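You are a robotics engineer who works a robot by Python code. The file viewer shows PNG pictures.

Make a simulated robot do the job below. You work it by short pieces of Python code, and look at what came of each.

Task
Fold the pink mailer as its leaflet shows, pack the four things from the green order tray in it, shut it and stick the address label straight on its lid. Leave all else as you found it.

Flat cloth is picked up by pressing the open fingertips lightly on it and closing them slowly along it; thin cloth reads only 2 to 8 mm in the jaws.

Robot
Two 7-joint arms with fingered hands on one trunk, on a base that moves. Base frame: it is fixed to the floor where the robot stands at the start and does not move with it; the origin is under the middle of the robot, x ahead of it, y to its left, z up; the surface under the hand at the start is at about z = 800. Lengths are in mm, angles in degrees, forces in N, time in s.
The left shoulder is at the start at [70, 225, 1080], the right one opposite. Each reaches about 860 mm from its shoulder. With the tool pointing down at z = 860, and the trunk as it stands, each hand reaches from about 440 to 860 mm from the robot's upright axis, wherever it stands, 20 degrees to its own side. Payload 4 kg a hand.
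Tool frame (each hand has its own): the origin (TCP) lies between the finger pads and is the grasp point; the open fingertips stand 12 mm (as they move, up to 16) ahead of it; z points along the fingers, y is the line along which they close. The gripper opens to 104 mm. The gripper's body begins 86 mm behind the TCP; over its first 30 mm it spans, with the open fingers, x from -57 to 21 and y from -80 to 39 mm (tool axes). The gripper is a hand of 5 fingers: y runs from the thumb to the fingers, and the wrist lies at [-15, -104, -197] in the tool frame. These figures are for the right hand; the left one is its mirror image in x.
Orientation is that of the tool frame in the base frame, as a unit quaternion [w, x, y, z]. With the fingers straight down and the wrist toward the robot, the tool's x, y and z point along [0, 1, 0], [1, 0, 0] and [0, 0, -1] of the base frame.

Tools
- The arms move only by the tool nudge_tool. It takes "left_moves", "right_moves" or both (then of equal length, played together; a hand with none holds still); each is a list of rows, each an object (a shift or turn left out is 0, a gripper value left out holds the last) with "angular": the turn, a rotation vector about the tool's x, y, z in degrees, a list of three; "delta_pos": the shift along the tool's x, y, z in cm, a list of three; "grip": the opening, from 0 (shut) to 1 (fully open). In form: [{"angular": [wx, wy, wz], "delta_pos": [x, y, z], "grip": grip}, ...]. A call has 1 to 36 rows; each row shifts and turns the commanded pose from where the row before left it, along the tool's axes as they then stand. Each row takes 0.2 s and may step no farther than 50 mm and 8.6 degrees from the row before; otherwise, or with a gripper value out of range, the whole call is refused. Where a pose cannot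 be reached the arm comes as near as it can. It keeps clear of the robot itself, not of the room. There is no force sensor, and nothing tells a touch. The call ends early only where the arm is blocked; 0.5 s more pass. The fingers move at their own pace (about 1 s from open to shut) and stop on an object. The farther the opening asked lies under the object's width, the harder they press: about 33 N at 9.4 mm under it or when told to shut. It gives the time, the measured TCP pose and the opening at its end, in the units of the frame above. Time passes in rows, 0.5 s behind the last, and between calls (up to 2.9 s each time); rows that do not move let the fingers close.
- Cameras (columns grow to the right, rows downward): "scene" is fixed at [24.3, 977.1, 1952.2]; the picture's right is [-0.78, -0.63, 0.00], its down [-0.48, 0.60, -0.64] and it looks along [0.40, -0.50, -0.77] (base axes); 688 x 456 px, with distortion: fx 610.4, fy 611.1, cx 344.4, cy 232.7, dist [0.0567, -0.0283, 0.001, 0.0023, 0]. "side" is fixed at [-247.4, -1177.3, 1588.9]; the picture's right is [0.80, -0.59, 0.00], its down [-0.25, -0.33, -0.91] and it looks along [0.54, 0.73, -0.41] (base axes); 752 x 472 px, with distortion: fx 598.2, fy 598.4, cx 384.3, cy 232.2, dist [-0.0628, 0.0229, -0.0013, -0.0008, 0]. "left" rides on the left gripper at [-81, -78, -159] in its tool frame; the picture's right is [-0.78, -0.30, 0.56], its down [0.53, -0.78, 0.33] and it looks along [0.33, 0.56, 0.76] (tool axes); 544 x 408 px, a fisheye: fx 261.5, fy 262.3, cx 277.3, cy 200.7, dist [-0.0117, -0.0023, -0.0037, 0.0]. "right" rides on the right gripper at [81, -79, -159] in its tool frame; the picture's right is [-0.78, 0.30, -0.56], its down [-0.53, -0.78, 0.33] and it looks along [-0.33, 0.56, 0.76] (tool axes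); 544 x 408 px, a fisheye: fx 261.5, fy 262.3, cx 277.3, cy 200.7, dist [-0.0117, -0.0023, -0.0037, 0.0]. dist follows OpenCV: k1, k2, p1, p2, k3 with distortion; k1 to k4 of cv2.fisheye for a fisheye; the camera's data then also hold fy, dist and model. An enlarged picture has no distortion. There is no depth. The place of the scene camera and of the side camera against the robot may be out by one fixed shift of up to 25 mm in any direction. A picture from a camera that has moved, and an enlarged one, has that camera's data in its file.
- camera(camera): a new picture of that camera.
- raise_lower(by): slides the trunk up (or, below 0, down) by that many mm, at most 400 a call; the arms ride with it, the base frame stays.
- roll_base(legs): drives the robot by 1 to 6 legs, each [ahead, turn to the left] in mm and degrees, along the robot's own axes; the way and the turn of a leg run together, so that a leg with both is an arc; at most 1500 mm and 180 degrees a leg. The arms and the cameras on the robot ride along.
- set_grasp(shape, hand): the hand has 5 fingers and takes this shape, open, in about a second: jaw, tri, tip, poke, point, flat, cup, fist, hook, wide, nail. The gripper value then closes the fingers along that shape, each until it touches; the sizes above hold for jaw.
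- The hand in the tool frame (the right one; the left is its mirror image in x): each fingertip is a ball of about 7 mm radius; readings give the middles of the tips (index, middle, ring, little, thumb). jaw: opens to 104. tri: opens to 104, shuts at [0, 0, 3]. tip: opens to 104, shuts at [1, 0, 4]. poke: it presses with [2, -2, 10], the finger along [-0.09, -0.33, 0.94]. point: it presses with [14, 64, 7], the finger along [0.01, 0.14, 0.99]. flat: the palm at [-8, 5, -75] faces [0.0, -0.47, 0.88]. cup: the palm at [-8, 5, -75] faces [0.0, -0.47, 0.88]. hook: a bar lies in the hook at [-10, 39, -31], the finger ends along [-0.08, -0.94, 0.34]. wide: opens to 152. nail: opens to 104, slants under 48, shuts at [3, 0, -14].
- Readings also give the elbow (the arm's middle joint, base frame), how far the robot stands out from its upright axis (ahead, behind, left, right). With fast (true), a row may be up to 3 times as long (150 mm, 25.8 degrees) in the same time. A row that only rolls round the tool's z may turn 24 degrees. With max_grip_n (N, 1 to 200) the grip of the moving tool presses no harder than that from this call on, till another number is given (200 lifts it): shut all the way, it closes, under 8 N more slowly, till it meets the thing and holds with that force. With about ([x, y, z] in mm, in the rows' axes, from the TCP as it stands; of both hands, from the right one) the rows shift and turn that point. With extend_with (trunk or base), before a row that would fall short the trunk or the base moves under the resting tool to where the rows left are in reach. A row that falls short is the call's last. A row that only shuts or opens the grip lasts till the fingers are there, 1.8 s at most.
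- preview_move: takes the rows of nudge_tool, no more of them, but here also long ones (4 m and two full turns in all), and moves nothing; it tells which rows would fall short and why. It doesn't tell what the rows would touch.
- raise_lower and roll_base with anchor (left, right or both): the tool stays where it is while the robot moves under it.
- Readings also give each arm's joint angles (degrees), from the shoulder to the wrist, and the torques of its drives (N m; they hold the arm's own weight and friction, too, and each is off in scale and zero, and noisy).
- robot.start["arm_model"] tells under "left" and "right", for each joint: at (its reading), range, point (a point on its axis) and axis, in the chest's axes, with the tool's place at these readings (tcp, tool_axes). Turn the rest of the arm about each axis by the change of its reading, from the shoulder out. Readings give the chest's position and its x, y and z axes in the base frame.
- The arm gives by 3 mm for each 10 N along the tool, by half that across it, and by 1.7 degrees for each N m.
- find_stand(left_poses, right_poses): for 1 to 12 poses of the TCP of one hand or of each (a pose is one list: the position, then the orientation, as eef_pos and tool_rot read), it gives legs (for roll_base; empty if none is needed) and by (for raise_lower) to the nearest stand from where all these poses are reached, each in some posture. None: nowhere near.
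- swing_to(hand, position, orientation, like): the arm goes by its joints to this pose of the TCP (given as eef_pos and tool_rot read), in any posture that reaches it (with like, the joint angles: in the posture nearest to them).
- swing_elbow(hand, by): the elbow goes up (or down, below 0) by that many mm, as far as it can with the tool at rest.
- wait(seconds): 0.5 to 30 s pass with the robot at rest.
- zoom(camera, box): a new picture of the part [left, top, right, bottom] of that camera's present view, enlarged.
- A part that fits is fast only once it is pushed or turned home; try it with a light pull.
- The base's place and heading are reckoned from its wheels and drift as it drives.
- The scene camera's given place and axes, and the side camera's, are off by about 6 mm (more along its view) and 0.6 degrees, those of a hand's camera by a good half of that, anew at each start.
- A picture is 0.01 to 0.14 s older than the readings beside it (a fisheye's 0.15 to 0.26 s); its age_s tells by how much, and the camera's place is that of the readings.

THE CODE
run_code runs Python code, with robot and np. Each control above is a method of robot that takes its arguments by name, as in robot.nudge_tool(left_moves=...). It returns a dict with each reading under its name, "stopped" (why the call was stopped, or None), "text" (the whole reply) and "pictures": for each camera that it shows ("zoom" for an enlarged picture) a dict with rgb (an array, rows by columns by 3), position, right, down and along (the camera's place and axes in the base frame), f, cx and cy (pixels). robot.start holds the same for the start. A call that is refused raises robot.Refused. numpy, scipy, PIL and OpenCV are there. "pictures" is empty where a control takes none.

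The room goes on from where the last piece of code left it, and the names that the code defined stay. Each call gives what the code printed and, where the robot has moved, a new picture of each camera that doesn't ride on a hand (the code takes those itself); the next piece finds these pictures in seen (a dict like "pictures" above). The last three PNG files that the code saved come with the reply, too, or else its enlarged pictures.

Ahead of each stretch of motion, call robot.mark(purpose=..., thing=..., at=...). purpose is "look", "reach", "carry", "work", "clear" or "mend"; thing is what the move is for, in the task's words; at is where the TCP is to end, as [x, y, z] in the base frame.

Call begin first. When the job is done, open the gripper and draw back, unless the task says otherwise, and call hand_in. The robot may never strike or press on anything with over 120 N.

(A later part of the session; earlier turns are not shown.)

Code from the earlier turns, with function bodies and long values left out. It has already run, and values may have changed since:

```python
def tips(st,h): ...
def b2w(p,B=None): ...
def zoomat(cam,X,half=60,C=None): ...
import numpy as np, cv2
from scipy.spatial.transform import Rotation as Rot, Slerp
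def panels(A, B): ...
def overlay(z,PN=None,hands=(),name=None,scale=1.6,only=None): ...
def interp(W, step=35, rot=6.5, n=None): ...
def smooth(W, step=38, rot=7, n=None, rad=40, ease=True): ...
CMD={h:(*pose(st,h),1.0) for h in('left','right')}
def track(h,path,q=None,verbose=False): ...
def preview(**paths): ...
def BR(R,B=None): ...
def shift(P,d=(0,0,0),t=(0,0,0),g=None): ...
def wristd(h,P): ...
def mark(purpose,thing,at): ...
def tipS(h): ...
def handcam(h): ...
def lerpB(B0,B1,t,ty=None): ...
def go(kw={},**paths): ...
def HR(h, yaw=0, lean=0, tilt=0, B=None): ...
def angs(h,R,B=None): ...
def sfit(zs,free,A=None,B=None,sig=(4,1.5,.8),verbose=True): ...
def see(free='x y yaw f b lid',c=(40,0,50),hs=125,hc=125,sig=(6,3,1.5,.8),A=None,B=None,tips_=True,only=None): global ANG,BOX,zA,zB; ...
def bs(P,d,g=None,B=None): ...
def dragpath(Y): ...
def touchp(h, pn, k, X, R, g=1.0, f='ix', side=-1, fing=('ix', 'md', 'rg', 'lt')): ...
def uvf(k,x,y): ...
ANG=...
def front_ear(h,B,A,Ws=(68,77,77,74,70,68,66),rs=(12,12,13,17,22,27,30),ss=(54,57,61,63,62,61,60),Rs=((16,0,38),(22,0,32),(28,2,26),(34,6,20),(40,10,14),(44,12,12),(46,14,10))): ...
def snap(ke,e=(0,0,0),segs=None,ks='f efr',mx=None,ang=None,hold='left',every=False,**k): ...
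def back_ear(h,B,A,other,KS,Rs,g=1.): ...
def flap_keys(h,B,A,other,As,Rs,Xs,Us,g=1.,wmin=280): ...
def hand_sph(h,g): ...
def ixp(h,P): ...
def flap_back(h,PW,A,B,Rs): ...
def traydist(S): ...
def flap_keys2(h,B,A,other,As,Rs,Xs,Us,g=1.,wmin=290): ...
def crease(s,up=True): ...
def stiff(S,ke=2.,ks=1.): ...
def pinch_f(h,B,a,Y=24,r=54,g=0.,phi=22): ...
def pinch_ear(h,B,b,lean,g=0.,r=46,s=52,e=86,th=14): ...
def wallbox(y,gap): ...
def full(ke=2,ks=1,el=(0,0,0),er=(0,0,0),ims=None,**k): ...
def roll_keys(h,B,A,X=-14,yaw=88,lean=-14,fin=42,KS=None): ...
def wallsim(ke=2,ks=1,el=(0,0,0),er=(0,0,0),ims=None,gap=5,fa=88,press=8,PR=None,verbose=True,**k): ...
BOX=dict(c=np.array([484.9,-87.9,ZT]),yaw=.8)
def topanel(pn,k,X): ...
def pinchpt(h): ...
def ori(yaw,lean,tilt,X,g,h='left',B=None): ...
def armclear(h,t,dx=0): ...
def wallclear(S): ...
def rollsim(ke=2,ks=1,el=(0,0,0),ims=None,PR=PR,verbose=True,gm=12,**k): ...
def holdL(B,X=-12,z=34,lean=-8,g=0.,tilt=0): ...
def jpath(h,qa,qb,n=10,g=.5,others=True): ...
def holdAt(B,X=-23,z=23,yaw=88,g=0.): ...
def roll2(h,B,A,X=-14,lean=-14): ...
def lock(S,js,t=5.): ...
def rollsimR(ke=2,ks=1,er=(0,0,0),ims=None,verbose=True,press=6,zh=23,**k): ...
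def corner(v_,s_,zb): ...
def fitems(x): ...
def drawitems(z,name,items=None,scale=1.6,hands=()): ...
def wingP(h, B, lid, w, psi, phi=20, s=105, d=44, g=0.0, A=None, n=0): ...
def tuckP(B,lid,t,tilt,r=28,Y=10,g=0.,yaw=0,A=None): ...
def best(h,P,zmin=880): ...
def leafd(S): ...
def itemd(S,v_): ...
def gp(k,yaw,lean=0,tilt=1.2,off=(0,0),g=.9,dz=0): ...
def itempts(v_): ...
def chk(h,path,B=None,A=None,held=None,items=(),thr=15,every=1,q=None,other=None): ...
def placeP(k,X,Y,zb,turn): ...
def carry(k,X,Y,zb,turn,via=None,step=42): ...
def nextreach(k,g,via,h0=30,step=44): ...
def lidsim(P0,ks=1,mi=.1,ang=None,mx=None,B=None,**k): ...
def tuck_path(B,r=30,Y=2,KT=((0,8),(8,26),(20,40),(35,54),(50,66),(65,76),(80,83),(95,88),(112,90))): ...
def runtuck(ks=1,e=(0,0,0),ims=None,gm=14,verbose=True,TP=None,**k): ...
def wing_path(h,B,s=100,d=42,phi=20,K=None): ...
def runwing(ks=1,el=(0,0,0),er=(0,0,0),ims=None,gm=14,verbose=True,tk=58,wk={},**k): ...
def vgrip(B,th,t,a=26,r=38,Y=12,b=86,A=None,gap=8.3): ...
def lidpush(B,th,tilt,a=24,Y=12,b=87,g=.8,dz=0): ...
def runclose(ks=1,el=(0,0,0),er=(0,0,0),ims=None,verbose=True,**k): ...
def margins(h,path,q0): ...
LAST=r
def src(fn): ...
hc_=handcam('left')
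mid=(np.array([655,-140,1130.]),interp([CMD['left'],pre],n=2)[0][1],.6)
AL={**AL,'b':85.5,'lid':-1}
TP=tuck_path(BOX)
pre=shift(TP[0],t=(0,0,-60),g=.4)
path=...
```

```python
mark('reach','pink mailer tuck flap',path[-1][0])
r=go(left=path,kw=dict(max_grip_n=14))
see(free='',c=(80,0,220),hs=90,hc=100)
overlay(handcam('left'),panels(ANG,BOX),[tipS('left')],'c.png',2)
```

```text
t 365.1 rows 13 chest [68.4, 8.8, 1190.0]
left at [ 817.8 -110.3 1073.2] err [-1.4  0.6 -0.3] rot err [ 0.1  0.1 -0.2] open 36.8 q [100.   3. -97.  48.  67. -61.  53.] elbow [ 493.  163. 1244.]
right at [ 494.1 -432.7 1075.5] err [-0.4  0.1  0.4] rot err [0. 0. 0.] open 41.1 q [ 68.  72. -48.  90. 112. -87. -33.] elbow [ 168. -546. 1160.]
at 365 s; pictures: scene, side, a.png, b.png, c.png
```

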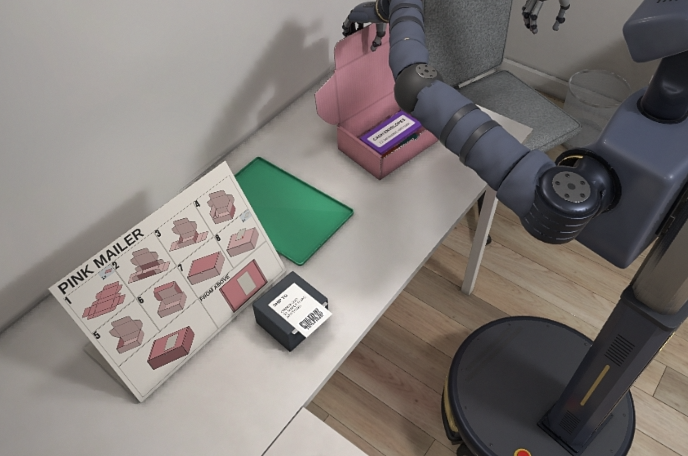

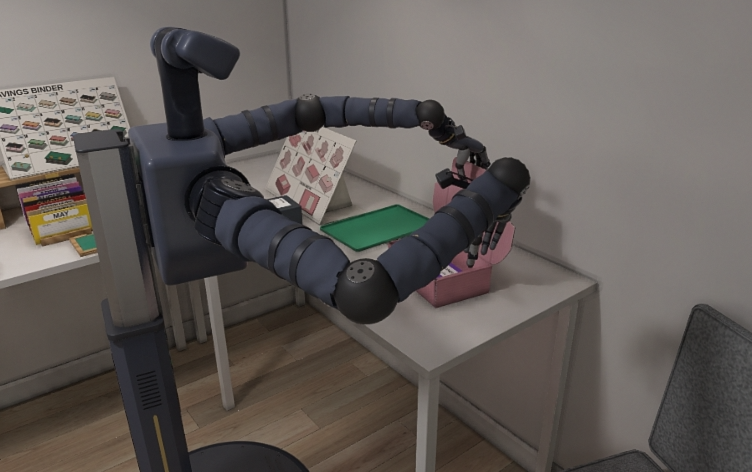

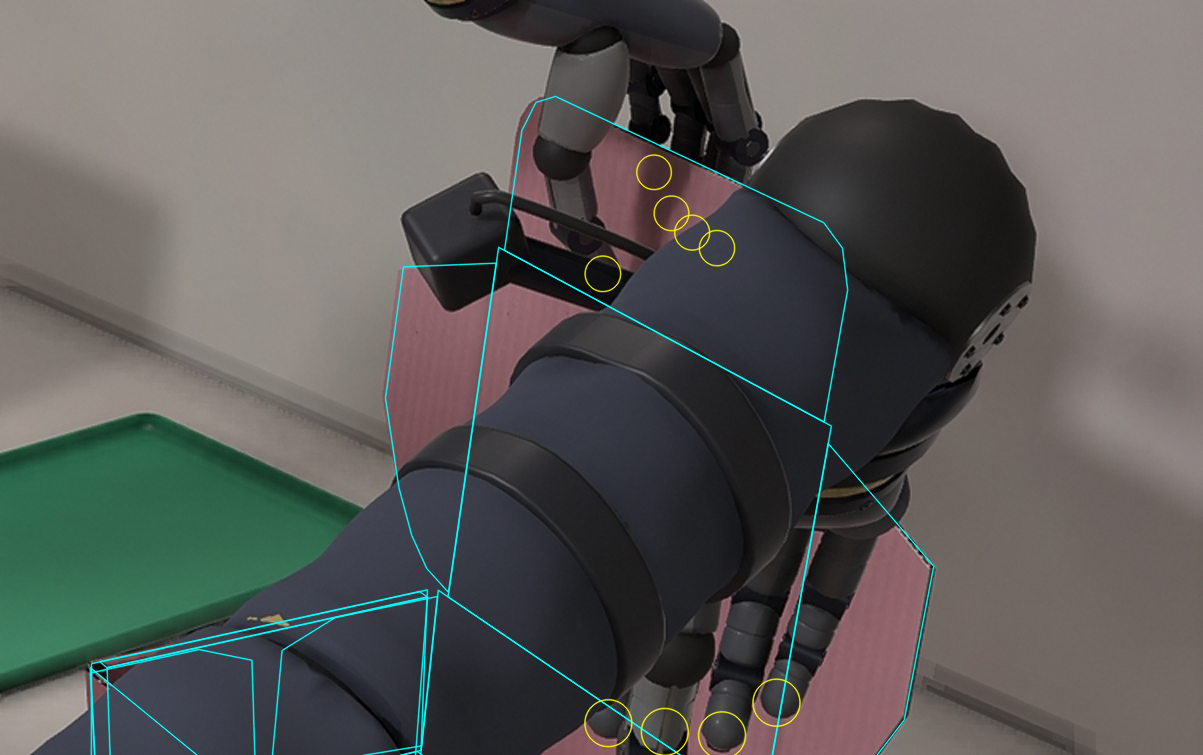

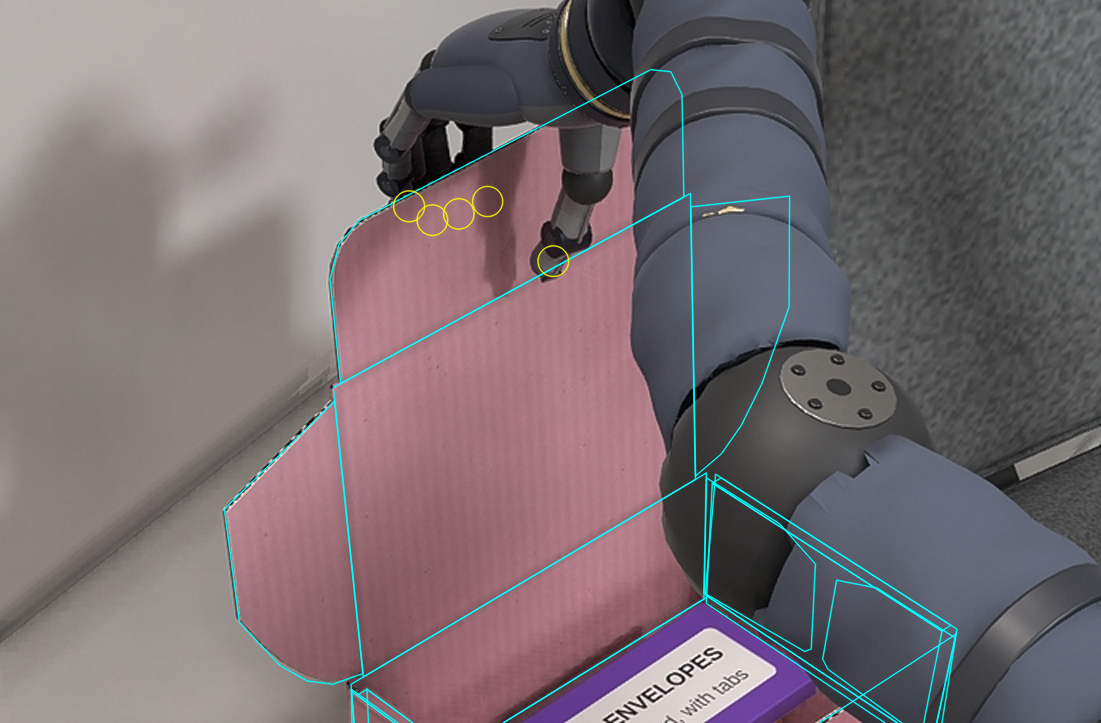

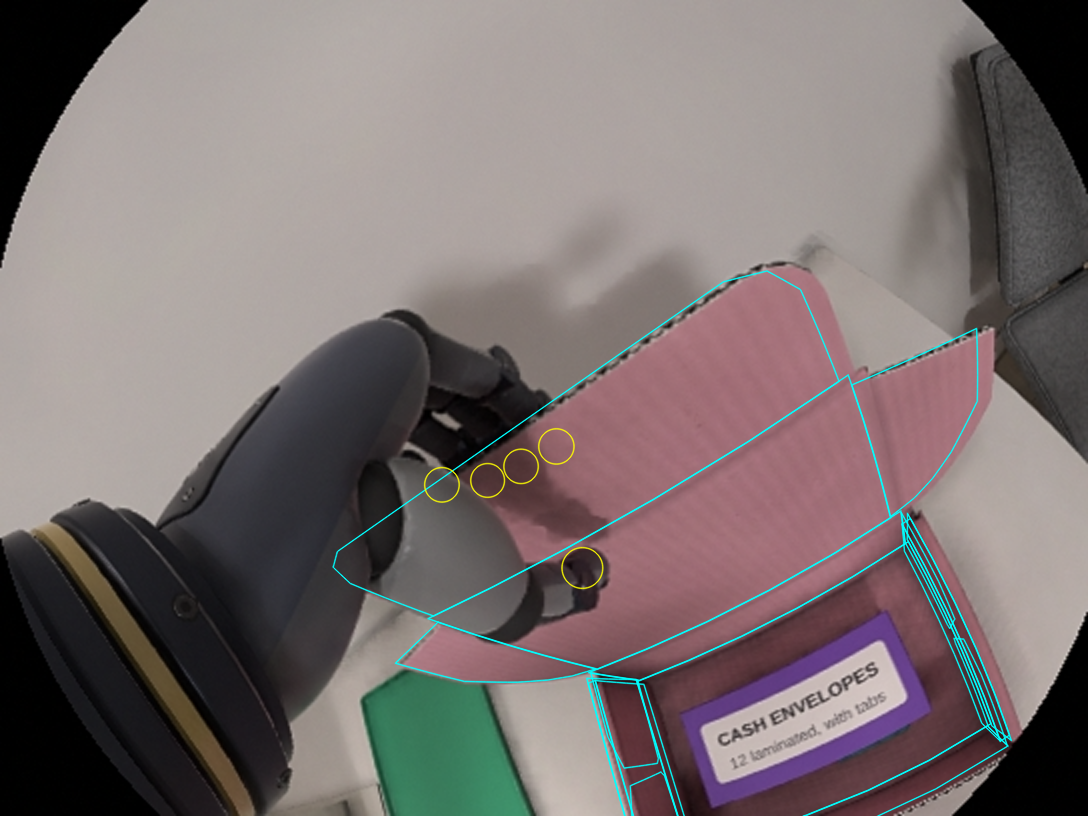

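```python
mark('work','pink mailer tuck flap',TP[5][0])
seq=[TP[0]]
for i in range(1,6): seq+=interp([TP[i-1],TP[i]],n=2 if i<5 else 2)
r=go(left=seq,kw=dict(max_grip_n=14))
see(free='x y yaw b lid tk',c=(60,0,170),hs=120,hc=125,A={'tk':55})
overlay(handcam('left'),panels(ANG,BOX),[tipS('left')],'c.png',2)
```

```text
t 369.3 rows 13 chest [67.8, 8.3, 1187.0]
left at [ 783.6 -106.6 1059.3] err [-3.3 -1.   1.8] rot err [ 0.   0.2 -0.2] open 0.0 q [  86.   10. -117.   79.  -29.  -84.  124.] elbow [ 500.  208. 1153.]
right at [ 493.9 -432.5 1075.8] err [-0.6  0.3  0.7] rot err [-0.  -0.1 -0. ] open 41.1 q [ 68.  71. -48.  89. 112. -87. -33.] elbow [ 168. -547. 1155.]
{'x': 740.7, 'y': -108.2, 'yaw': 1.2, 'b': 85.9, 'lid': 9.9, 'tk': 45.7} inl 0.34 outside 1
at 369 s; pictures: scene, side, a.png, b.png, c.png
```

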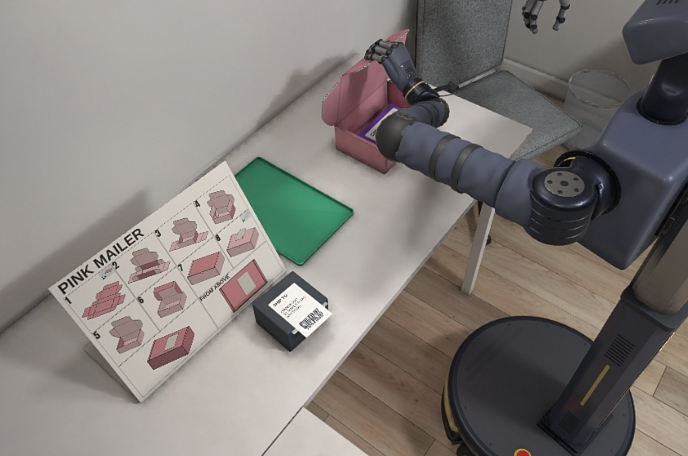

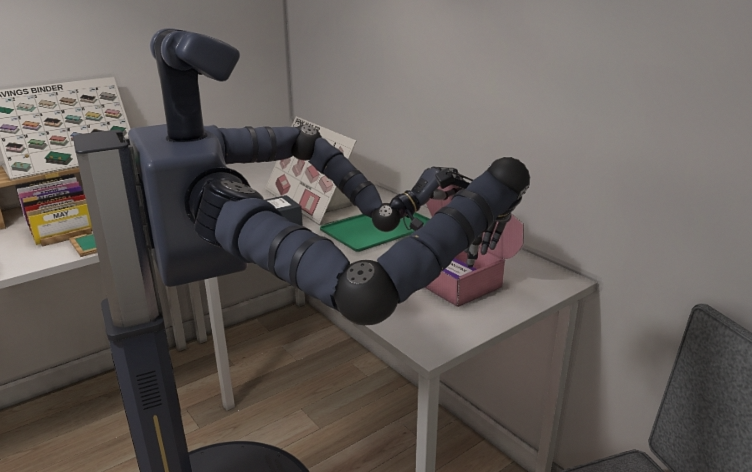

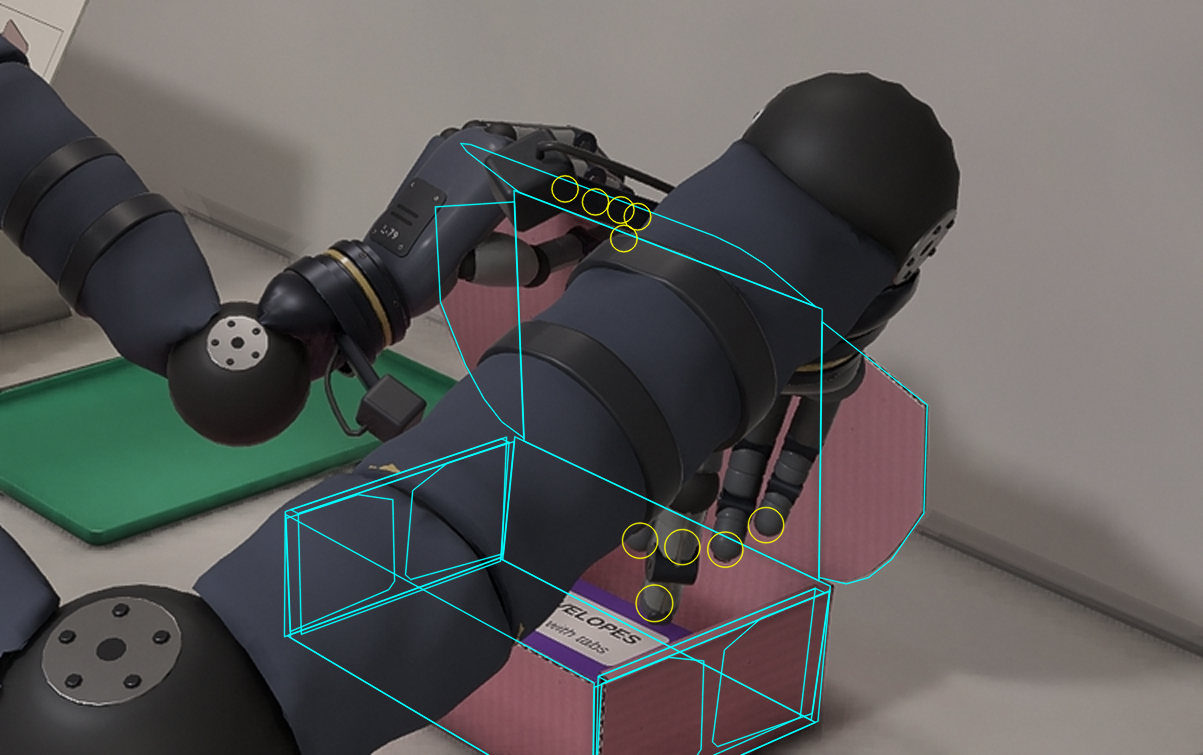

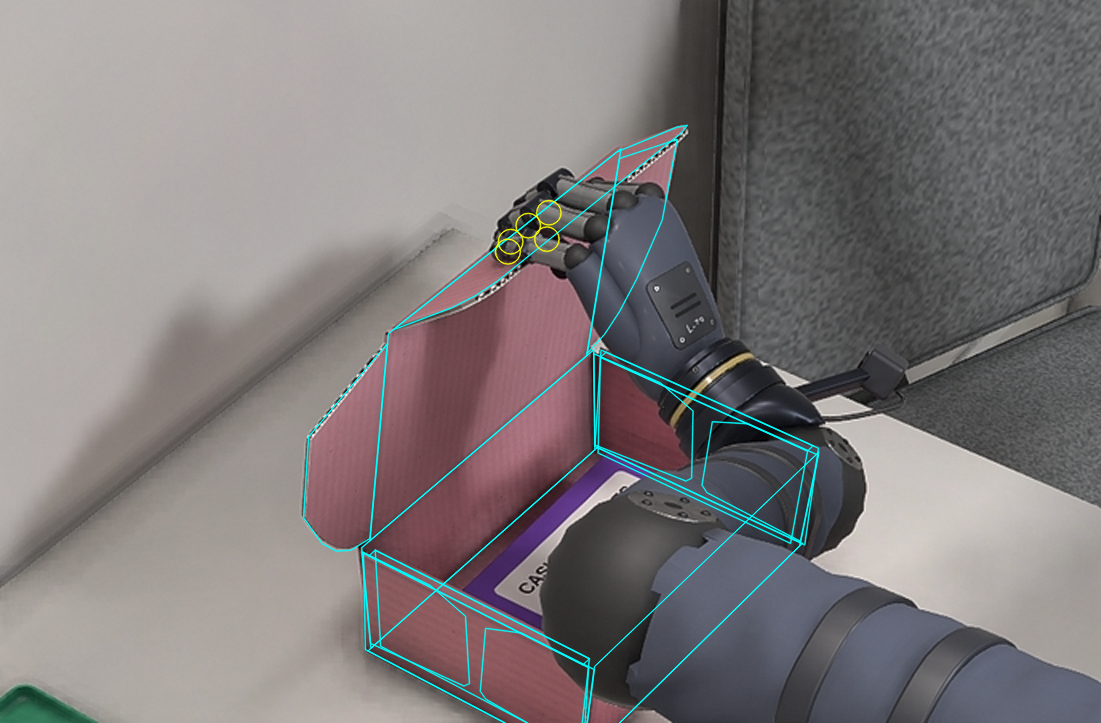

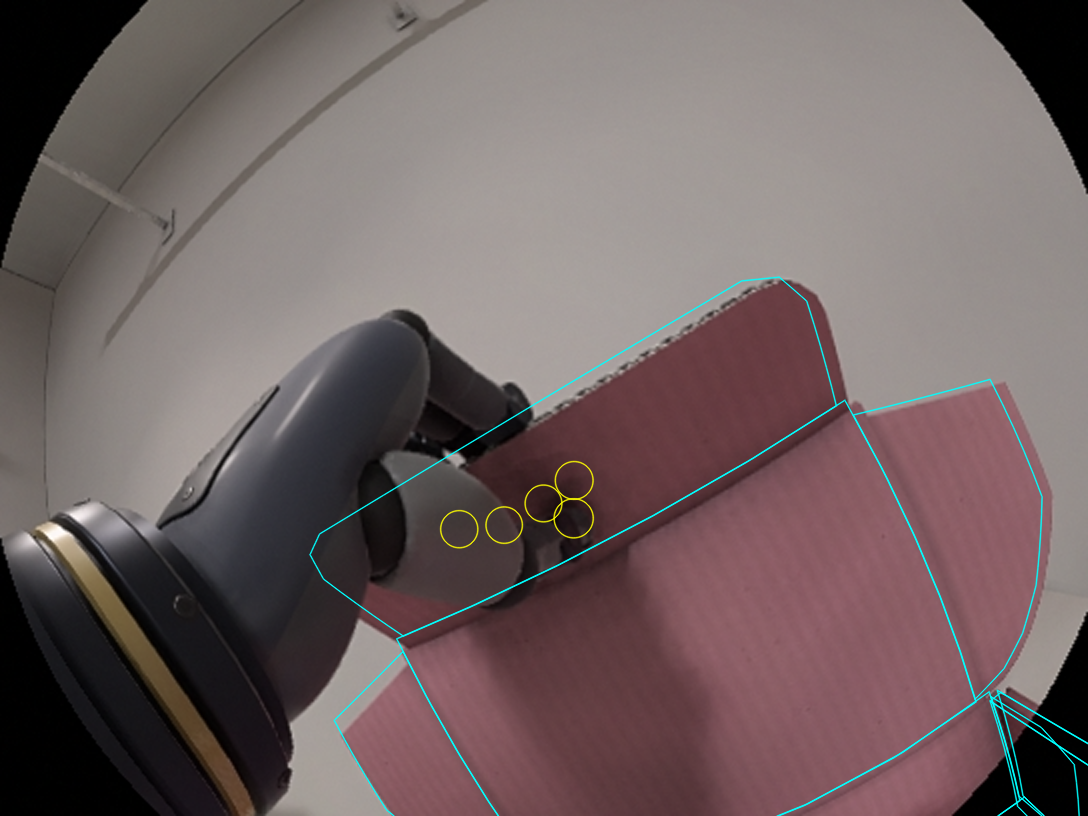

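```python
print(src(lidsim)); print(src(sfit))
print(BOX,ANG); print(LAST['left_fingertips'])
print([ (topanel(panels(ANG,BOX),'tk',t) ) for t in tips(LAST,'left')] if True else '')
```

```text
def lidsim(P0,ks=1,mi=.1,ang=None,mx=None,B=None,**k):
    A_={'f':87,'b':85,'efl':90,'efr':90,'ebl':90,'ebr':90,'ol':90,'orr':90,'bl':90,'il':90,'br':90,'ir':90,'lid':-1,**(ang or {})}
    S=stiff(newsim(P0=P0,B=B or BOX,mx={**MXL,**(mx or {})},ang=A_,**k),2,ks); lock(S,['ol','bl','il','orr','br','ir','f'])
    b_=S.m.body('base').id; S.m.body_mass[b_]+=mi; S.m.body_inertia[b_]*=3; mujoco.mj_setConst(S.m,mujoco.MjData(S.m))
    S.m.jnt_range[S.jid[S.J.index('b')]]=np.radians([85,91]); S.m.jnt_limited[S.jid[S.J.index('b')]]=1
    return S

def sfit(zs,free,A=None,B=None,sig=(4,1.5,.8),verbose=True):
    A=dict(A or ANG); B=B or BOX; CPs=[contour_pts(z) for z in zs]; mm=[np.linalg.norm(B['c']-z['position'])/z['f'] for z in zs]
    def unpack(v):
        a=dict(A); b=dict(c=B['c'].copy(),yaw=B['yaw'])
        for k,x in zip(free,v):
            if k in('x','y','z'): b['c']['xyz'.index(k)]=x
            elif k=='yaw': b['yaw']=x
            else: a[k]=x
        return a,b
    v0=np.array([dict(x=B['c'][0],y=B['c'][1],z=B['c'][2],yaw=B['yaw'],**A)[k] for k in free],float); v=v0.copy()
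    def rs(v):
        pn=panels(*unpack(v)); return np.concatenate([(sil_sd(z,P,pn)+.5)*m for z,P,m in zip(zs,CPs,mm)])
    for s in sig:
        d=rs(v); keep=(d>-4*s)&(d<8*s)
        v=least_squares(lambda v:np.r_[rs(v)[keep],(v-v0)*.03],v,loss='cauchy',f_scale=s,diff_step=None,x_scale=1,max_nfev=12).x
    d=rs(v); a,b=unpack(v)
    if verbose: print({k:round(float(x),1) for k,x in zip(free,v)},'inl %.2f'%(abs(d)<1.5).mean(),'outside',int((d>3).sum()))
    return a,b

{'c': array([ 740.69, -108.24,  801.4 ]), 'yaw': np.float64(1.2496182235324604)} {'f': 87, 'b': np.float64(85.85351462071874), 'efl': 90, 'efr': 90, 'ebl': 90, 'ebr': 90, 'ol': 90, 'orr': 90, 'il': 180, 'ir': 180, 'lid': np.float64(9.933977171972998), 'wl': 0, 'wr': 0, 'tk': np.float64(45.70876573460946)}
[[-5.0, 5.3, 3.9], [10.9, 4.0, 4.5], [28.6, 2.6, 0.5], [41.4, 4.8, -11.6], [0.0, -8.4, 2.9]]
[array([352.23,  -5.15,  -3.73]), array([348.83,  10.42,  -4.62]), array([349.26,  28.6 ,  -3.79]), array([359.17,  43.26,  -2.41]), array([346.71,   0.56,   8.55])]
at 369 s; pictures: none, as the robot has not moved
```

```python
B_old=dict(c=np.array([713.98,-95.77,801.4]),yaw=-9.23)
BOXn=BOX; 
def first(ks,mi,mu=None):
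    S=lidsim(dict(left=shift(TP[0],g=.35)),ks=ks,mi=mi,B=B_old,err=dict(left=(0,0,0))); S.gmax['left']=14
    S.run(left=[TP[0]]*3)
    for P in TP[1:6]: S.run(left=interp([S.cmd['left'],P],n=2))
    S.run(left=[TP[5]]*3)
    return S
for ks,mi in((1,.1),(1.5,.1),(2,.1),(3,.1),(1,.03),(2,.03)):
    S_=first(ks,mi); print(ks,mi,S_.line('b lid tk'))
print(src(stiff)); print(S_.m.body_mass.sum())
```

```text
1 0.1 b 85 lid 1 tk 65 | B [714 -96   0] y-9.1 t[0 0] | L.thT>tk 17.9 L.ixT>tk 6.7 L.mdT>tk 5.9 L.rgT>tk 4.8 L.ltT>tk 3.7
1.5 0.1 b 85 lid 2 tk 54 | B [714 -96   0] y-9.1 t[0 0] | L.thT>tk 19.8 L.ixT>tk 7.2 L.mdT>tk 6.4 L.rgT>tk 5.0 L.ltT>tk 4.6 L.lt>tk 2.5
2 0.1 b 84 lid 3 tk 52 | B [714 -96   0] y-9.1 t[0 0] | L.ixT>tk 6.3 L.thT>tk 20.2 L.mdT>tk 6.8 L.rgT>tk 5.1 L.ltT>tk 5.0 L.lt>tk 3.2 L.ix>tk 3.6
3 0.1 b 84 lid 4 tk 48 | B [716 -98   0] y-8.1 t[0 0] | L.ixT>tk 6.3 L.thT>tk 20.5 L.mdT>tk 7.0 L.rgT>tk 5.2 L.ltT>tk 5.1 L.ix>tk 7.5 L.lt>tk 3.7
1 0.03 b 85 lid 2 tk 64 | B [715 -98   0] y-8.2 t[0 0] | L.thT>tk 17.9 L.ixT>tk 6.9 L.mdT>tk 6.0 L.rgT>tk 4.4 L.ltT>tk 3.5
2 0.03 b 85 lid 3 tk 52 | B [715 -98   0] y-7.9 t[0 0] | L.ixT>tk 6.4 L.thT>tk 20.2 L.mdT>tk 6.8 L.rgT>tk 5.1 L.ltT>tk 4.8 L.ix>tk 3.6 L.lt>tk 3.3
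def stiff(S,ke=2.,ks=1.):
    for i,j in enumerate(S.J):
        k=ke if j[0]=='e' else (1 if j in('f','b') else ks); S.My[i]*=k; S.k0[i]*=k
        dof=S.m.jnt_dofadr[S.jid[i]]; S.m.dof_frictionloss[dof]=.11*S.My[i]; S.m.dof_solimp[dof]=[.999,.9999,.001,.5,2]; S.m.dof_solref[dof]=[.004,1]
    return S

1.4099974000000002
at 369 s; pictures: none, as the robot has not moved
```

```python
def setk(S,**ks):
    for j,k in ks.items():
        i=S.J.index(j); S.My[i]*=k; S.k0[i]*=k; S.m.dof_frictionloss[S.m.jnt_dofadr[S.jid[i]]]=.11*S.My[i]
    return S
print(dict(zip(S_.J,np.round(S_.My,3)))); print(dict(zip(S_.J,np.round(S_.k0,3))))
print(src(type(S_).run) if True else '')
def first(kt,kl,mi):
    S=setk(lidsim(dict(left=shift(TP[0],g=.35)),mi=mi,B=B_old,err=dict(left=(0,0,0))),tk=kt,lid=kl); S.gmax['left']=14
    S.run(left=[TP[0]]*3)
    for P in TP[1:6]: S.run(left=interp([S.cmd['left'],P],n=2))
    S.run(left=[TP[5]]*3)
    return S
for a in((2,1,.1),(3,1,.1),(2,1,.03),(3,1,.03),(2,.5,.1),(3,.5,.1)):
    S_=first(*a); print(a,S_.line('b lid tk'))
```

```text
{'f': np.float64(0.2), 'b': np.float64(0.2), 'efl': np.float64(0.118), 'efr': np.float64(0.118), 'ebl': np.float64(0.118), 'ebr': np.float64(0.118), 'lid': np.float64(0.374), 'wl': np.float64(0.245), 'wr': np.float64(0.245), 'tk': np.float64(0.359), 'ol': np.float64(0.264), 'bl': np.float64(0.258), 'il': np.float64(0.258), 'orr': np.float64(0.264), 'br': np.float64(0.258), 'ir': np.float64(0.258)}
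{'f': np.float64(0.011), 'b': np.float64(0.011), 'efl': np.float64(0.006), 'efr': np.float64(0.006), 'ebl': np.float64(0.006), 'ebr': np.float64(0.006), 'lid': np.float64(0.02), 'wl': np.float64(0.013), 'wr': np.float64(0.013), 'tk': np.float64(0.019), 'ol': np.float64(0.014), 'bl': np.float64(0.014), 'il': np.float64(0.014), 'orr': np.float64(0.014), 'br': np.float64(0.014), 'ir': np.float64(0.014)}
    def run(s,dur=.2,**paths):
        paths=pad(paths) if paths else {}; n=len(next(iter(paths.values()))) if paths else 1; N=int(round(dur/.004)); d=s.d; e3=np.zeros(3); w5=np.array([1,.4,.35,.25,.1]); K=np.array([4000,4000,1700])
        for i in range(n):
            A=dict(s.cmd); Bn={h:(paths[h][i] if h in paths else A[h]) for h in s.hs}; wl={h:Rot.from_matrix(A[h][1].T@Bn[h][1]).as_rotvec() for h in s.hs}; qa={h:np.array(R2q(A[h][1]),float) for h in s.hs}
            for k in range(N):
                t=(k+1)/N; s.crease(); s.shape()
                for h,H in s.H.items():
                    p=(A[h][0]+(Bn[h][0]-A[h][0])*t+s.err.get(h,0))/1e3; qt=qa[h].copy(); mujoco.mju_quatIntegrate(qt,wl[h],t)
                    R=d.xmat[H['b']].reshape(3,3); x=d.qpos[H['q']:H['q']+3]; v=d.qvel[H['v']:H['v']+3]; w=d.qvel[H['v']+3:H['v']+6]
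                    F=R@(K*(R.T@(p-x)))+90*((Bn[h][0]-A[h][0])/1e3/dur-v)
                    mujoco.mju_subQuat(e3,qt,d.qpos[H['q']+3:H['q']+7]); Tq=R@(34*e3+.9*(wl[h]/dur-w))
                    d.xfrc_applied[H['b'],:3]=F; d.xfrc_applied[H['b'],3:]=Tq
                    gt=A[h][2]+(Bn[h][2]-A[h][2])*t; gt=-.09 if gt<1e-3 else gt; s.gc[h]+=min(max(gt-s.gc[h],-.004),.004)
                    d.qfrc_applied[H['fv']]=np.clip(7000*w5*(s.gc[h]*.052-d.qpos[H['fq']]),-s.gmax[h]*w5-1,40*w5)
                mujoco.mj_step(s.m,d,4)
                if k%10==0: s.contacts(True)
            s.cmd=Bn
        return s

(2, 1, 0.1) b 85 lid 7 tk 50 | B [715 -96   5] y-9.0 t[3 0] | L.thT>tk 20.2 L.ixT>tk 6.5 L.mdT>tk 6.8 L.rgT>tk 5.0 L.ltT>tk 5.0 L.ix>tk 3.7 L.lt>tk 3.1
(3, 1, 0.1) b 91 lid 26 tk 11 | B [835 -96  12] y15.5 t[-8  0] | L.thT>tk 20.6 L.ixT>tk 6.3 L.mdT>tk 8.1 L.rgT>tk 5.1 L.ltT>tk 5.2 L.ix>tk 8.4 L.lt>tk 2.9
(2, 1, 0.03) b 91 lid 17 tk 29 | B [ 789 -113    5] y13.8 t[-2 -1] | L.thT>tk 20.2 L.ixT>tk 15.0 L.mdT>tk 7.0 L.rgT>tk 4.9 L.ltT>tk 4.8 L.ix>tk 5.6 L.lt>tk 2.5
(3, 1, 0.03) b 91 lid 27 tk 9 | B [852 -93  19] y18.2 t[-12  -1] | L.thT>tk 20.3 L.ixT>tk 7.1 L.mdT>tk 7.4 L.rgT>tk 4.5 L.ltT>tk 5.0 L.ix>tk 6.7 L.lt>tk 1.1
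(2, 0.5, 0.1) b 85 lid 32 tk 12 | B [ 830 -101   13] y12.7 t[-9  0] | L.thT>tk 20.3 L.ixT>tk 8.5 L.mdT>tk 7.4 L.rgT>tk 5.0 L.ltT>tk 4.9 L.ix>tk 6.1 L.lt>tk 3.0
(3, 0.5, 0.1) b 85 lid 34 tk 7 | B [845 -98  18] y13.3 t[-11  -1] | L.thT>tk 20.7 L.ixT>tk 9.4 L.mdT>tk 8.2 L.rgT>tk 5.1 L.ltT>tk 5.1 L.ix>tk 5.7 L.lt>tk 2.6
at 369 s; pictures: none, as the robot has not moved
```

```python
z1=zoomat('side',b2w([0,-110,40]),60); z2=zoomat('scene',b2w([20,110,40]),60)
pn=panels(ANG,BOX); overlay(z1,pn,[],'a.png'); overlay(z2,pn,[],'b.png')
z3=zoomat('scene',b2w([70,0,250]),60); overlay(z3,pn,[tipS('left')],'c.png')
```

```text
at 369 s; pictures: a.png, b.png, c.png
```

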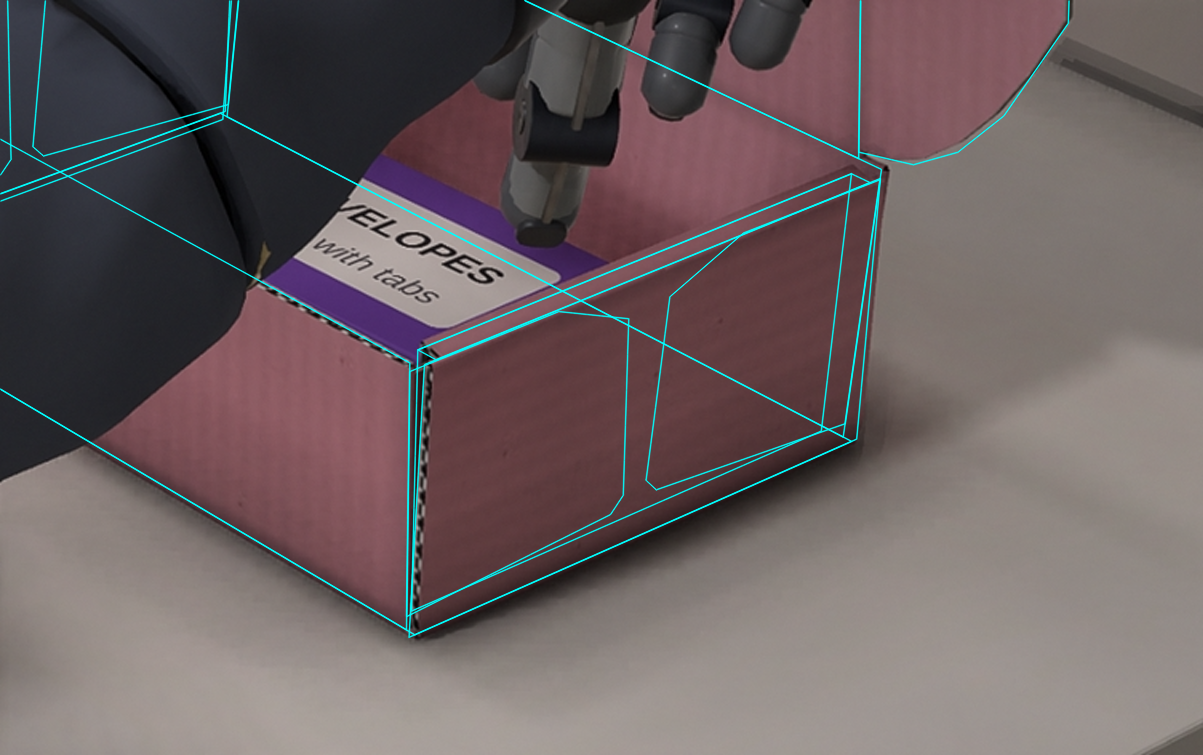

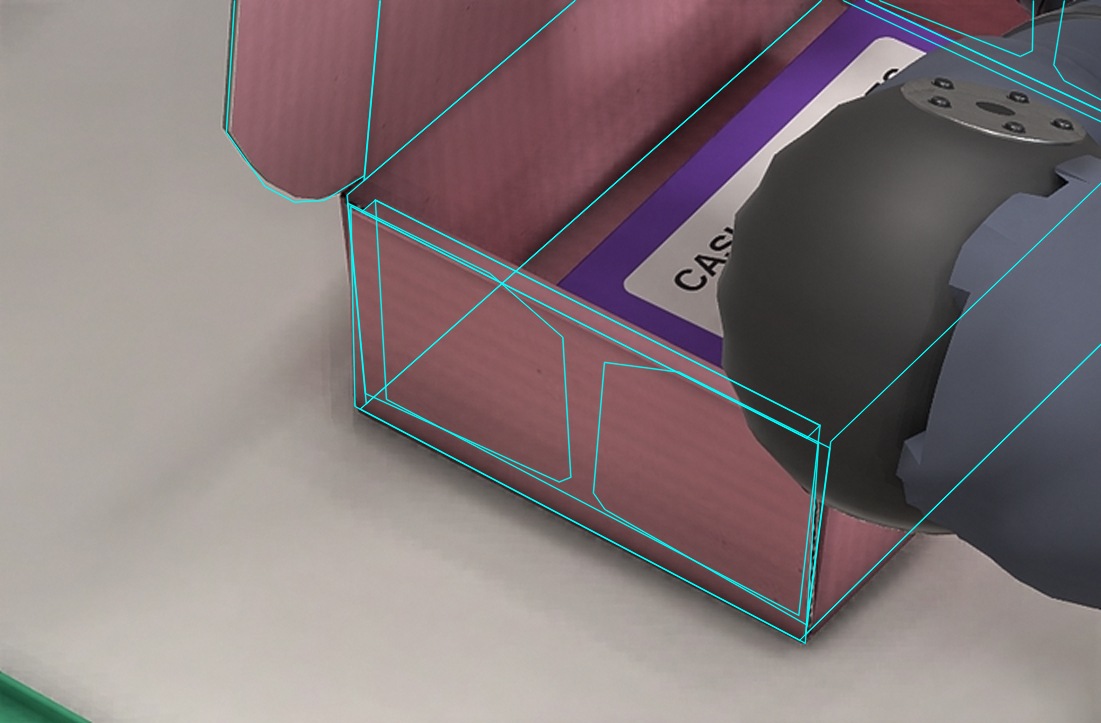

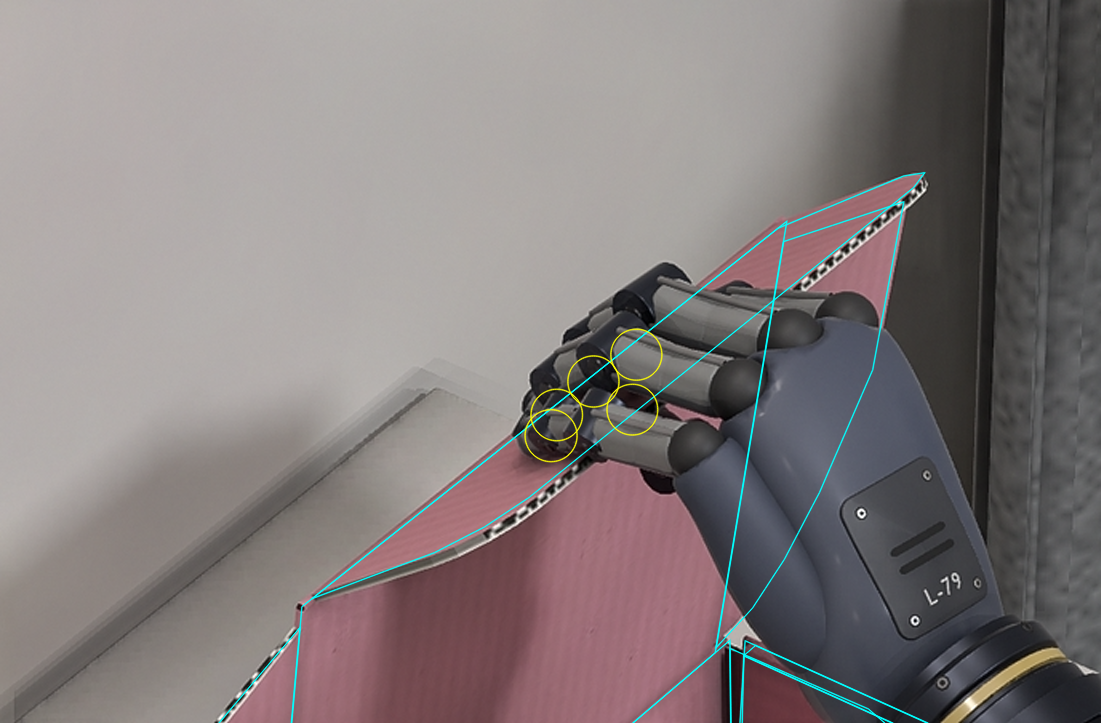

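```python
ANG['tk']=50.; BOXn=BOX
P_now=CMD['left']
def cont_path(K,r=29,Y=2,B=None,dz=0):
    B=B or BOXn
    return [shift(tuckP(B,lid,t,tl,r=r,Y=Y,yaw=yw),(0,0,dz*i/(len(K)-1))) for i,(lid,t,tl,yw) in enumerate(K)]
print(P_now[0].round(1),[tuckP(BOXn,10,50,76,r=29,Y=2,yaw=y_)[0].round(1) for y_ in(10.4,)],np.degrees(Rot.from_matrix(tuckP(BOXn,10,50,76,yaw=10.4)[1]@P_now[1].T).as_rotvec()).round(1))
def simcont(K,kt,kl,mi,dz=0,verbose=False,e=(0,0,0)):
    S=setk(lidsim(dict(left=shift(P_now,g=.02)),mi=mi,B=BOXn,ang={'lid':10,'tk':50},mx={'tk':50},err=dict(left=e)),tk=kt,lid=kl); S.gmax['left']=14
    S.run(left=[shift(P_now,g=0)]*3)
    print((kt,kl,mi),'start',S.line('b lid tk')[:60])
    Pp=cont_path(K,dz=dz)
    for i,P in enumerate(Pp):
        S.run(left=interp([S.cmd['left'],P],n=2))
        if verbose or i==len(Pp)-1: print('  ',i,S.line('b lid tk'))
    return S
K1=((6,64,77,9),(2,78,80,7),(-1,92,84,5),(-3,106,88,3),(-4,120,90,2))
for a in((1.5,1,.05),(2,1,.1),(2,1,.03),(2,.6,.1)): S_=simcont(K1,*a,verbose=a==(2,1,.1))
```

```text
[ 786.9 -105.6 1057.5] [array([ 785.7, -104.7, 1058.7])] [ 0.  -0.   0.1]
(1.5, 1, 0.05) start b 85 lid 12 tk 42 | B [ 741 -108    0] y1.3 t[0 0] | L.ixT>t
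   4 b 85 lid 49 tk 48 | B [ 793 -121   34] y19.5 t[24 -1] | L.thT>tk 17.4 L.ixT>tk 9.0 L.mdT>tk 6.4 L.rgT>tk 5.1 L.ltT>tk 2.4 L.ix>tk 0.9 L.lt>tk 4.4
(2, 1, 0.1) start b 85 lid 12 tk 41 | B [ 741 -108    0] y1.3 t[0 0] | L.ixT>t
   0 b 85 lid 14 tk 42 | B [ 754 -114    1] y6.9 t[0 0] | L.thT>tk 18.1 L.ixT>tk 7.9 L.mdT>tk 6.3 L.rgT>tk 4.7 L.ltT>tk 3.3 L.ix>tk 1.9
   1 b 85 lid 15 tk 46 | B [ 770 -120    2] y13.5 t[ 0 -1] | L.thT>tk 16.3 L.ix>tk 3.0 L.ixT>tk 6.8 L.mdT>tk 6.6 L.rgT>tk 4.3 L.ltT>tk 2.1 L.lt>tk 2.2
   2 b 85 lid 26 tk 48 | B [ 776 -121   12] y15.3 t[ 8 -1] | L.thT>tk 14.2 L.ix>tk 2.3 L.ixT>tk 6.5 L.mdT>tk 6.4 L.rgT>tk 4.9 L.lt>tk 4.3
   3 b 85 lid 39 tk 47 | B [ 783 -121   26] y16.9 t[17 -1] | L.thT>tk 16.1 L.ixT>tk 6.7 L.mdT>tk 6.5 L.rgT>tk 5.1 L.lt>tk 4.4 L.ix>tk 1.9
   4 b 85 lid 48 tk 47 | B [ 789 -120   34] y17.7 t[24 -1] | L.thT>tk 16.5 L.ix>tk 2.2 L.ixT>tk 5.5 L.mdT>tk 6.6 L.rgT>tk 5.2 L.lt>tk 4.3
(2, 1, 0.03) start b 85 lid 13 tk 41 | B [ 743 -108    0] y1.5 t[0 0] | L.ixT>t
   4 b 85 lid 52 tk 44 | B [ 792 -120   37] y18.2 t[26 -1] | L.thT>tk 17.5 L.ixT>tk 8.9 L.mdT>tk 6.6 L.rgT>tk 5.1 L.ltT>tk 2.6 L.ix>tk 2.5 L.lt>tk 4.3
(2, 0.6, 0.1) start b 85 lid 13 tk 40 | B [ 743 -109    0] y1.7 t[0 0] | L.ixT>t
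   4 b 85 lid 54 tk 40 | B [ 797 -117   37] y19.3 t[26 -1] | L.thT>tk 17.6 L.ixT>tk 9.2 L.mdT>tk 6.6 L.rgT>tk 4.8 L.ltT>tk 2.6 L.ix>tk 2.7 L.lt>tk 4.0
at 369 s; pictures: none, as the robot has not moved
```

```python
def holdR(B,X=-25,z=61,tilt=20,yaw=90,g=0.):
    R=HR('right',yaw,0,tilt,B); Xw=BR(np.eye(3),B)@np.array([X,-122.,z])+B['c']; return (Xw-R@[0,-1.5,3.5],R,g)
qR=np.array(LAST['right_joint angles'])
for tilt in(0,15,30,45):
    H_=holdR(BOXn,tilt=tilt,g=.35)
    path=smooth([CMD['right'],shift(H_,t=(0,0,-70)),H_,holdR(B_old,tilt=tilt)],step=40,rot=8,rad=30)
    print(tilt,margins('right',path,qR)[1])
for nm,B in(('old',B_old),('new',BOXn)):
    for h in('left','right'):
        WP=wing_path(h,B); print(nm,h,[int(wristd(h,P)) for P in [shift(WP[0],t=(0,0,-50))]+WP])
```

```text
0 {'m': 24, 'q6': 74, 'err': np.float64(8.3), 'elz': (1072, 1154), 'ely': 280, 'wd': (487, 649), 'end': [66, 24, -64, 55, 98, -75, -69]}
15 {'m': 1, 'q6': 84, 'err': np.float64(860.0), 'elz': (1112, 1481), 'ely': 101, 'wd': (488, 668), 'end': [140, -22, -77, 3, 85, -109, -171]}
30 {'m': 15, 'q6': 83, 'err': np.float64(52.0), 'elz': (1018, 1150), 'ely': 348, 'wd': (489, 692), 'end': [55, 20, -36, 40, 107, -84, -91]}
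45 {'m': 1, 'q6': 83, 'err': np.float64(877.1), 'elz': (1068, 1485), 'ely': 106, 'wd': (491, 720), 'end': [169, -22, -38, 3, 91, -114, -171]}
old left [567, 570, 515, 482, 467, 462, 465, 470, 457, 444, 435, 433]
old right [565, 569, 513, 480, 465, 461, 463, 469, 456, 443, 434, 432]
new left [525, 539, 494, 475, 472, 478, 488, 498, 486, 474, 467, 465]
new right [659, 655, 591, 548, 522, 506, 501, 502, 487, 473, 464, 461]
at 369 s; pictures: none, as the robot has not moved
```

```python
def holdR(B,X=-38,z=58,tilt=5,yaw=90,lean=-22,g=0.):
    R=HR('right',yaw,lean,tilt,B); Xw=BR(np.eye(3),B)@np.array([X,-122.,z])+B['c']; return (Xw-R@[0,-1.5,3.5],R,g)
for lean in(-15,-22,-30):
  for tilt in(-5,5,15):
    H_=holdR(BOXn,tilt=tilt,lean=lean,g=.35)
    path=smooth([CMD['right'],shift(H_,(0,0,55),t=(0,0,-15)),H_,holdR(B_old,tilt=tilt,lean=lean)],step=40,rot=8,rad=30)
    print(lean,tilt,margins('right',path,qR)[1])
```

```text
-15 -5 {'m': 28, 'q6': 61, 'err': np.float64(0.0), 'elz': (1066, 1151), 'ely': 404, 'wd': (483, 580), 'end': [63, 34, -68, 78, 86, -61, -60]}
-15 5 {'m': 28, 'q6': 60, 'err': np.float64(0.0), 'elz': (1038, 1151), 'ely': 403, 'wd': (484, 590), 'end': [56, 34, -58, 76, 91, -60, -68]}
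-15 15 {'m': 29, 'q6': 61, 'err': np.float64(0.0), 'elz': (1008, 1151), 'ely': 395, 'wd': (484, 604), 'end': [48, 33, -46, 74, 97, -62, -77]}
-22 -5 {'m': 29, 'q6': 56, 'err': np.float64(0.0), 'elz': (1056, 1152), 'ely': 424, 'wd': (481, 557), 'end': [60, 36, -67, 84, 79, -56, -59]}
-22 5 {'m': 29, 'q6': 54, 'err': np.float64(0.0), 'elz': (1028, 1151), 'ely': 421, 'wd': (482, 568), 'end': [52, 37, -56, 83, 86, -55, -68]}
-22 15 {'m': 29, 'q6': 55, 'err': np.float64(0.0), 'elz': (996, 1151), 'ely': 412, 'wd': (482, 581), 'end': [44, 35, -44, 80, 92, -56, -78]}
-30 -5 {'m': 29, 'q6': 50, 'err': np.float64(0.0), 'elz': (1043, 1152), 'ely': 440, 'wd': (474, 533), 'end': [56, 39, -65, 91, 71, -51, -58]}
-30 5 {'m': 29, 'q6': 47, 'err': np.float64(0.0), 'elz': (1017, 1151), 'ely': 437, 'wd': (476, 544), 'end': [48, 39, -55, 89, 79, -48, -68]}
-30 15 {'m': 30, 'q6': 48, 'err': np.float64(0.0), 'elz': (984, 1151), 'ely': 426, 'wd': (478, 558), 'end': [39, 37, -42, 86, 88, -48, -79]}
at 369 s; pictures: none, as the robot has not moved
```

```python
def hR(B,**k): return holdR(B,**{**dict(lean=-15,tilt=5,z=59),**k})
def sim2(kt,kl,mi,KT,fr,verbose=False,el=(0,0,0),er=(0,0,0),gr=25,gl=14,out=True,ims=None):
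    S=setk(lidsim(dict(left=shift(P_now,g=.02),right=hR(BOXn,g=.25)),mi=mi,B=BOXn,ang={'lid':10,'tk':50},mx={'tk':50},err=dict(left=el,right=er)),tk=kt,lid=kl); S.gmax['left']=gl; S.gmax['right']=gr
    S.run(left=[shift(P_now,g=0)]*3,right=[hR(BOXn)]*3)
    no=tuple('R.%s>%s'%(f_,p_) for f_ in('thT','ixT','mdT','rgT','ltT') for p_ in('orr','ir'))
    print((kt,kl,mi),'start',S.line('b lid tk')[:58])
    for i,((lid,t,tl,dz),f_) in enumerate(zip(KT,fr)):
        P=shift(tuckP(B_old,lid,t,tl,r=30,Y=2),(0,0,dz)); H_=hR(lerpB(BOXn,B_old,f_))
        S.run(left=interp([S.cmd['left'],P],n=2),right=interp([S.cmd['right'],H_],n=2))
        if verbose or i==len(KT)-1: print('  ',i,S.line('b lid tk',no=no))
        if ims is not None: ims.append(S.draw(-90,0,c=b2w([-10,0,150]),sc=.9))
    if out:
        Po_=shift(S.cmd['left'],(0,0,18),g=.45); S.run(left=[Po_]*3); S.run(left=interp([Po_,shift(Po_,(0,0,25),t=(0,0,-75))],n=4)); print('   out',S.line('b lid tk',no=no))
    return S
KT2=((-1,65,76,0),(-1,68,77,0),(-1,80,82,0),(-1,95,87,-2),(-1,112,90,-4),(-1,122,92,-6)); fr2=(.6,1,1,1,1,1)
for a in((1.3,1,.05),(2,1,.1),(2,1,.03),(2.6,.8,.1)): S_=sim2(*a,KT2,fr2,verbose=a==(2,1,.1))
```

```text
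(1.3, 1, 0.05) start b 85 lid 12 tk 43 | B [ 742 -108    0] y0.8 t[0 0] | L.ixT
   5 b 85 lid 3 tk 115 | B [716 -96   0] y-9.9 t[0 0] | L.thT>tk 19.2 L.ixT>tk 7.3 L.mdT>tk 6.6 L.rgT>tk 6.6 L.ltT>tk 3.9 R.thT>or 26.7 R.ltT>brr 2.5 L.th>tk 1.1
   out b 85 lid 1 tk 62 | B [ 724 -102    0] y-13.8 t[0 0] | L.th>tk 0.8 L.thT>tk 3.6 L.ixT>tk 6.0 L.mdT>tk 5.2 L.rgT>tk 3.8 L.ltT>tk 2.6 R.thT>or 26.5 R.ltT>brr 1.3 L.lt>tk 0.7 L.ix>tk 0.3
(2, 1, 0.1) start b 85 lid 13 tk 41 | B [ 742 -108    0] y0.7 t[0 0] | L.ixT
   0 b 85 lid 8 tk 46 | B [ 727 -102    0] y-5.5 t[0 0] | L.thT>tk 21.0 L.ixT>tk 6.8 L.mdT>tk 6.3 L.rgT>tk 7.6 L.ltT>tk 4.8 R.thT>or 26.5 R.ltT>brr 2.1 L.lt>tk 1.0
   1 b 85 lid 5 tk 51 | B [717 -96   0] y-9.9 t[0 0] | L.thT>tk 20.5 L.ixT>tk 5.9 L.mdT>tk 6.5 L.rgT>tk 7.4 L.lt>tk 3.5 L.ltT>tk 2.8 R.thT>or 26.5 R.ltT>brr 1.4
   2 b 85 lid 5 tk 58 | B [717 -96   0] y-10.0 t[0 0] | L.thT>tk 18.8 L.ixT>tk 7.2 L.mdT>tk 6.5 L.rgT>tk 6.5 L.lt>tk 3.3 R.thT>or 26.1 R.ltT>brr 1.7
   3 b 85 lid 5 tk 70 | B [717 -96   0] y-10.0 t[0 0] | L.thT>tk 16.1 L.ixT>tk 7.3 L.mdT>tk 6.9 L.rgT>tk 5.3 L.lt>tk 3.1 R.thT>or 26.1 R.ltT>brr 1.4 L.ix>tk 0.7 L.ltT>tk 1.6
   4 b 85 lid 4 tk 98 | B [717 -96   0] y-10.0 t[0 0] | L.thT>tk 2.7 L.ixT>tk 6.8 L.mdT>tk 6.1 L.rgT>tk 4.4 L.ltT>tk 1.5 R.thT>or 26.1 R.ltT>brr 1.4
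   5 b 85 lid 4 tk 112 | B [717 -96   0] y-10.0 t[0 0] | L.thT>tk 2.5 L.ixT>tk 7.1 L.mdT>tk 6.3 L.rgT>tk 4.6 L.ltT>tk 1.8 R.thT>or 26.1 R.ltT>brr 1.4
   out b 85 lid 0 tk 61 | B [ 720 -100    0] y-11.7 t[0 0] | L.thT>tk 1.1 L.ixT>tk 6.0 L.mdT>tk 5.3 L.rgT>tk 3.7 L.ltT>tk 3.2 R.thT>or 26.3 R.ltT>brr 1.4 L.lt>tk 1.3 L.ix>tk 0.8
(2, 1, 0.03) start b 85 lid 13 tk 41 | B [ 742 -108    0] y0.6 t[0 0] | L.ixT
   5 b 85 lid 4 tk 112 | B [717 -96   0] y-10.1 t[0 0] | L.thT>tk 20.7 L.ixT>tk 7.3 L.mdT>tk 6.9 L.rgT>tk 7.5 L.ltT>tk 4.7 R.thT>or 26.5 R.ltT>brr 2.2 L.lt>tk 3.4 L.ix>tk 0.8
   out b 85 lid -0 tk 60 | B [ 726 -103    0] y-15.0 t[0 0] | L.thT>tk 1.1 L.ixT>tk 6.1 L.mdT>tk 5.3 L.rgT>tk 3.7 L.ltT>tk 3.2 R.thT>or 26.5 R.ltT>brr 1.7 L.lt>tk 1.3 L.ix>tk 0.9
(2.6, 0.8, 0.1) start b 85 lid 14 tk 39 | B [ 744 -108    0] y0.5 t[0 0] | L.ixT
   5 b 85 lid 5 tk 94 | B [719 -96   0] y-10.4 t[0 0] | L.thT>tk 20.9 L.ix>tk 6.5 L.ixT>tk 7.0 L.mdT>tk 7.2 L.rgT>tk 7.7 L.ltT>tk 4.5 R.thT>or 27.0 R.ltT>brr 2.4 L.lt>tk 4.2
   out b 85 lid -2 tk 50 | B [ 723 -101    0] y-12.6 t[0 0] | L.ixT>tk 6.2 L.mdT>tk 5.5 L.rgT>tk 4.1 L.ltT>tk 4.4 R.thT>or 26.5 R.ltT>brr 1.9 L.ix>tk 2.9 L.lt>tk 4.7
at 369 s; pictures: none, as the robot has not moved
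```

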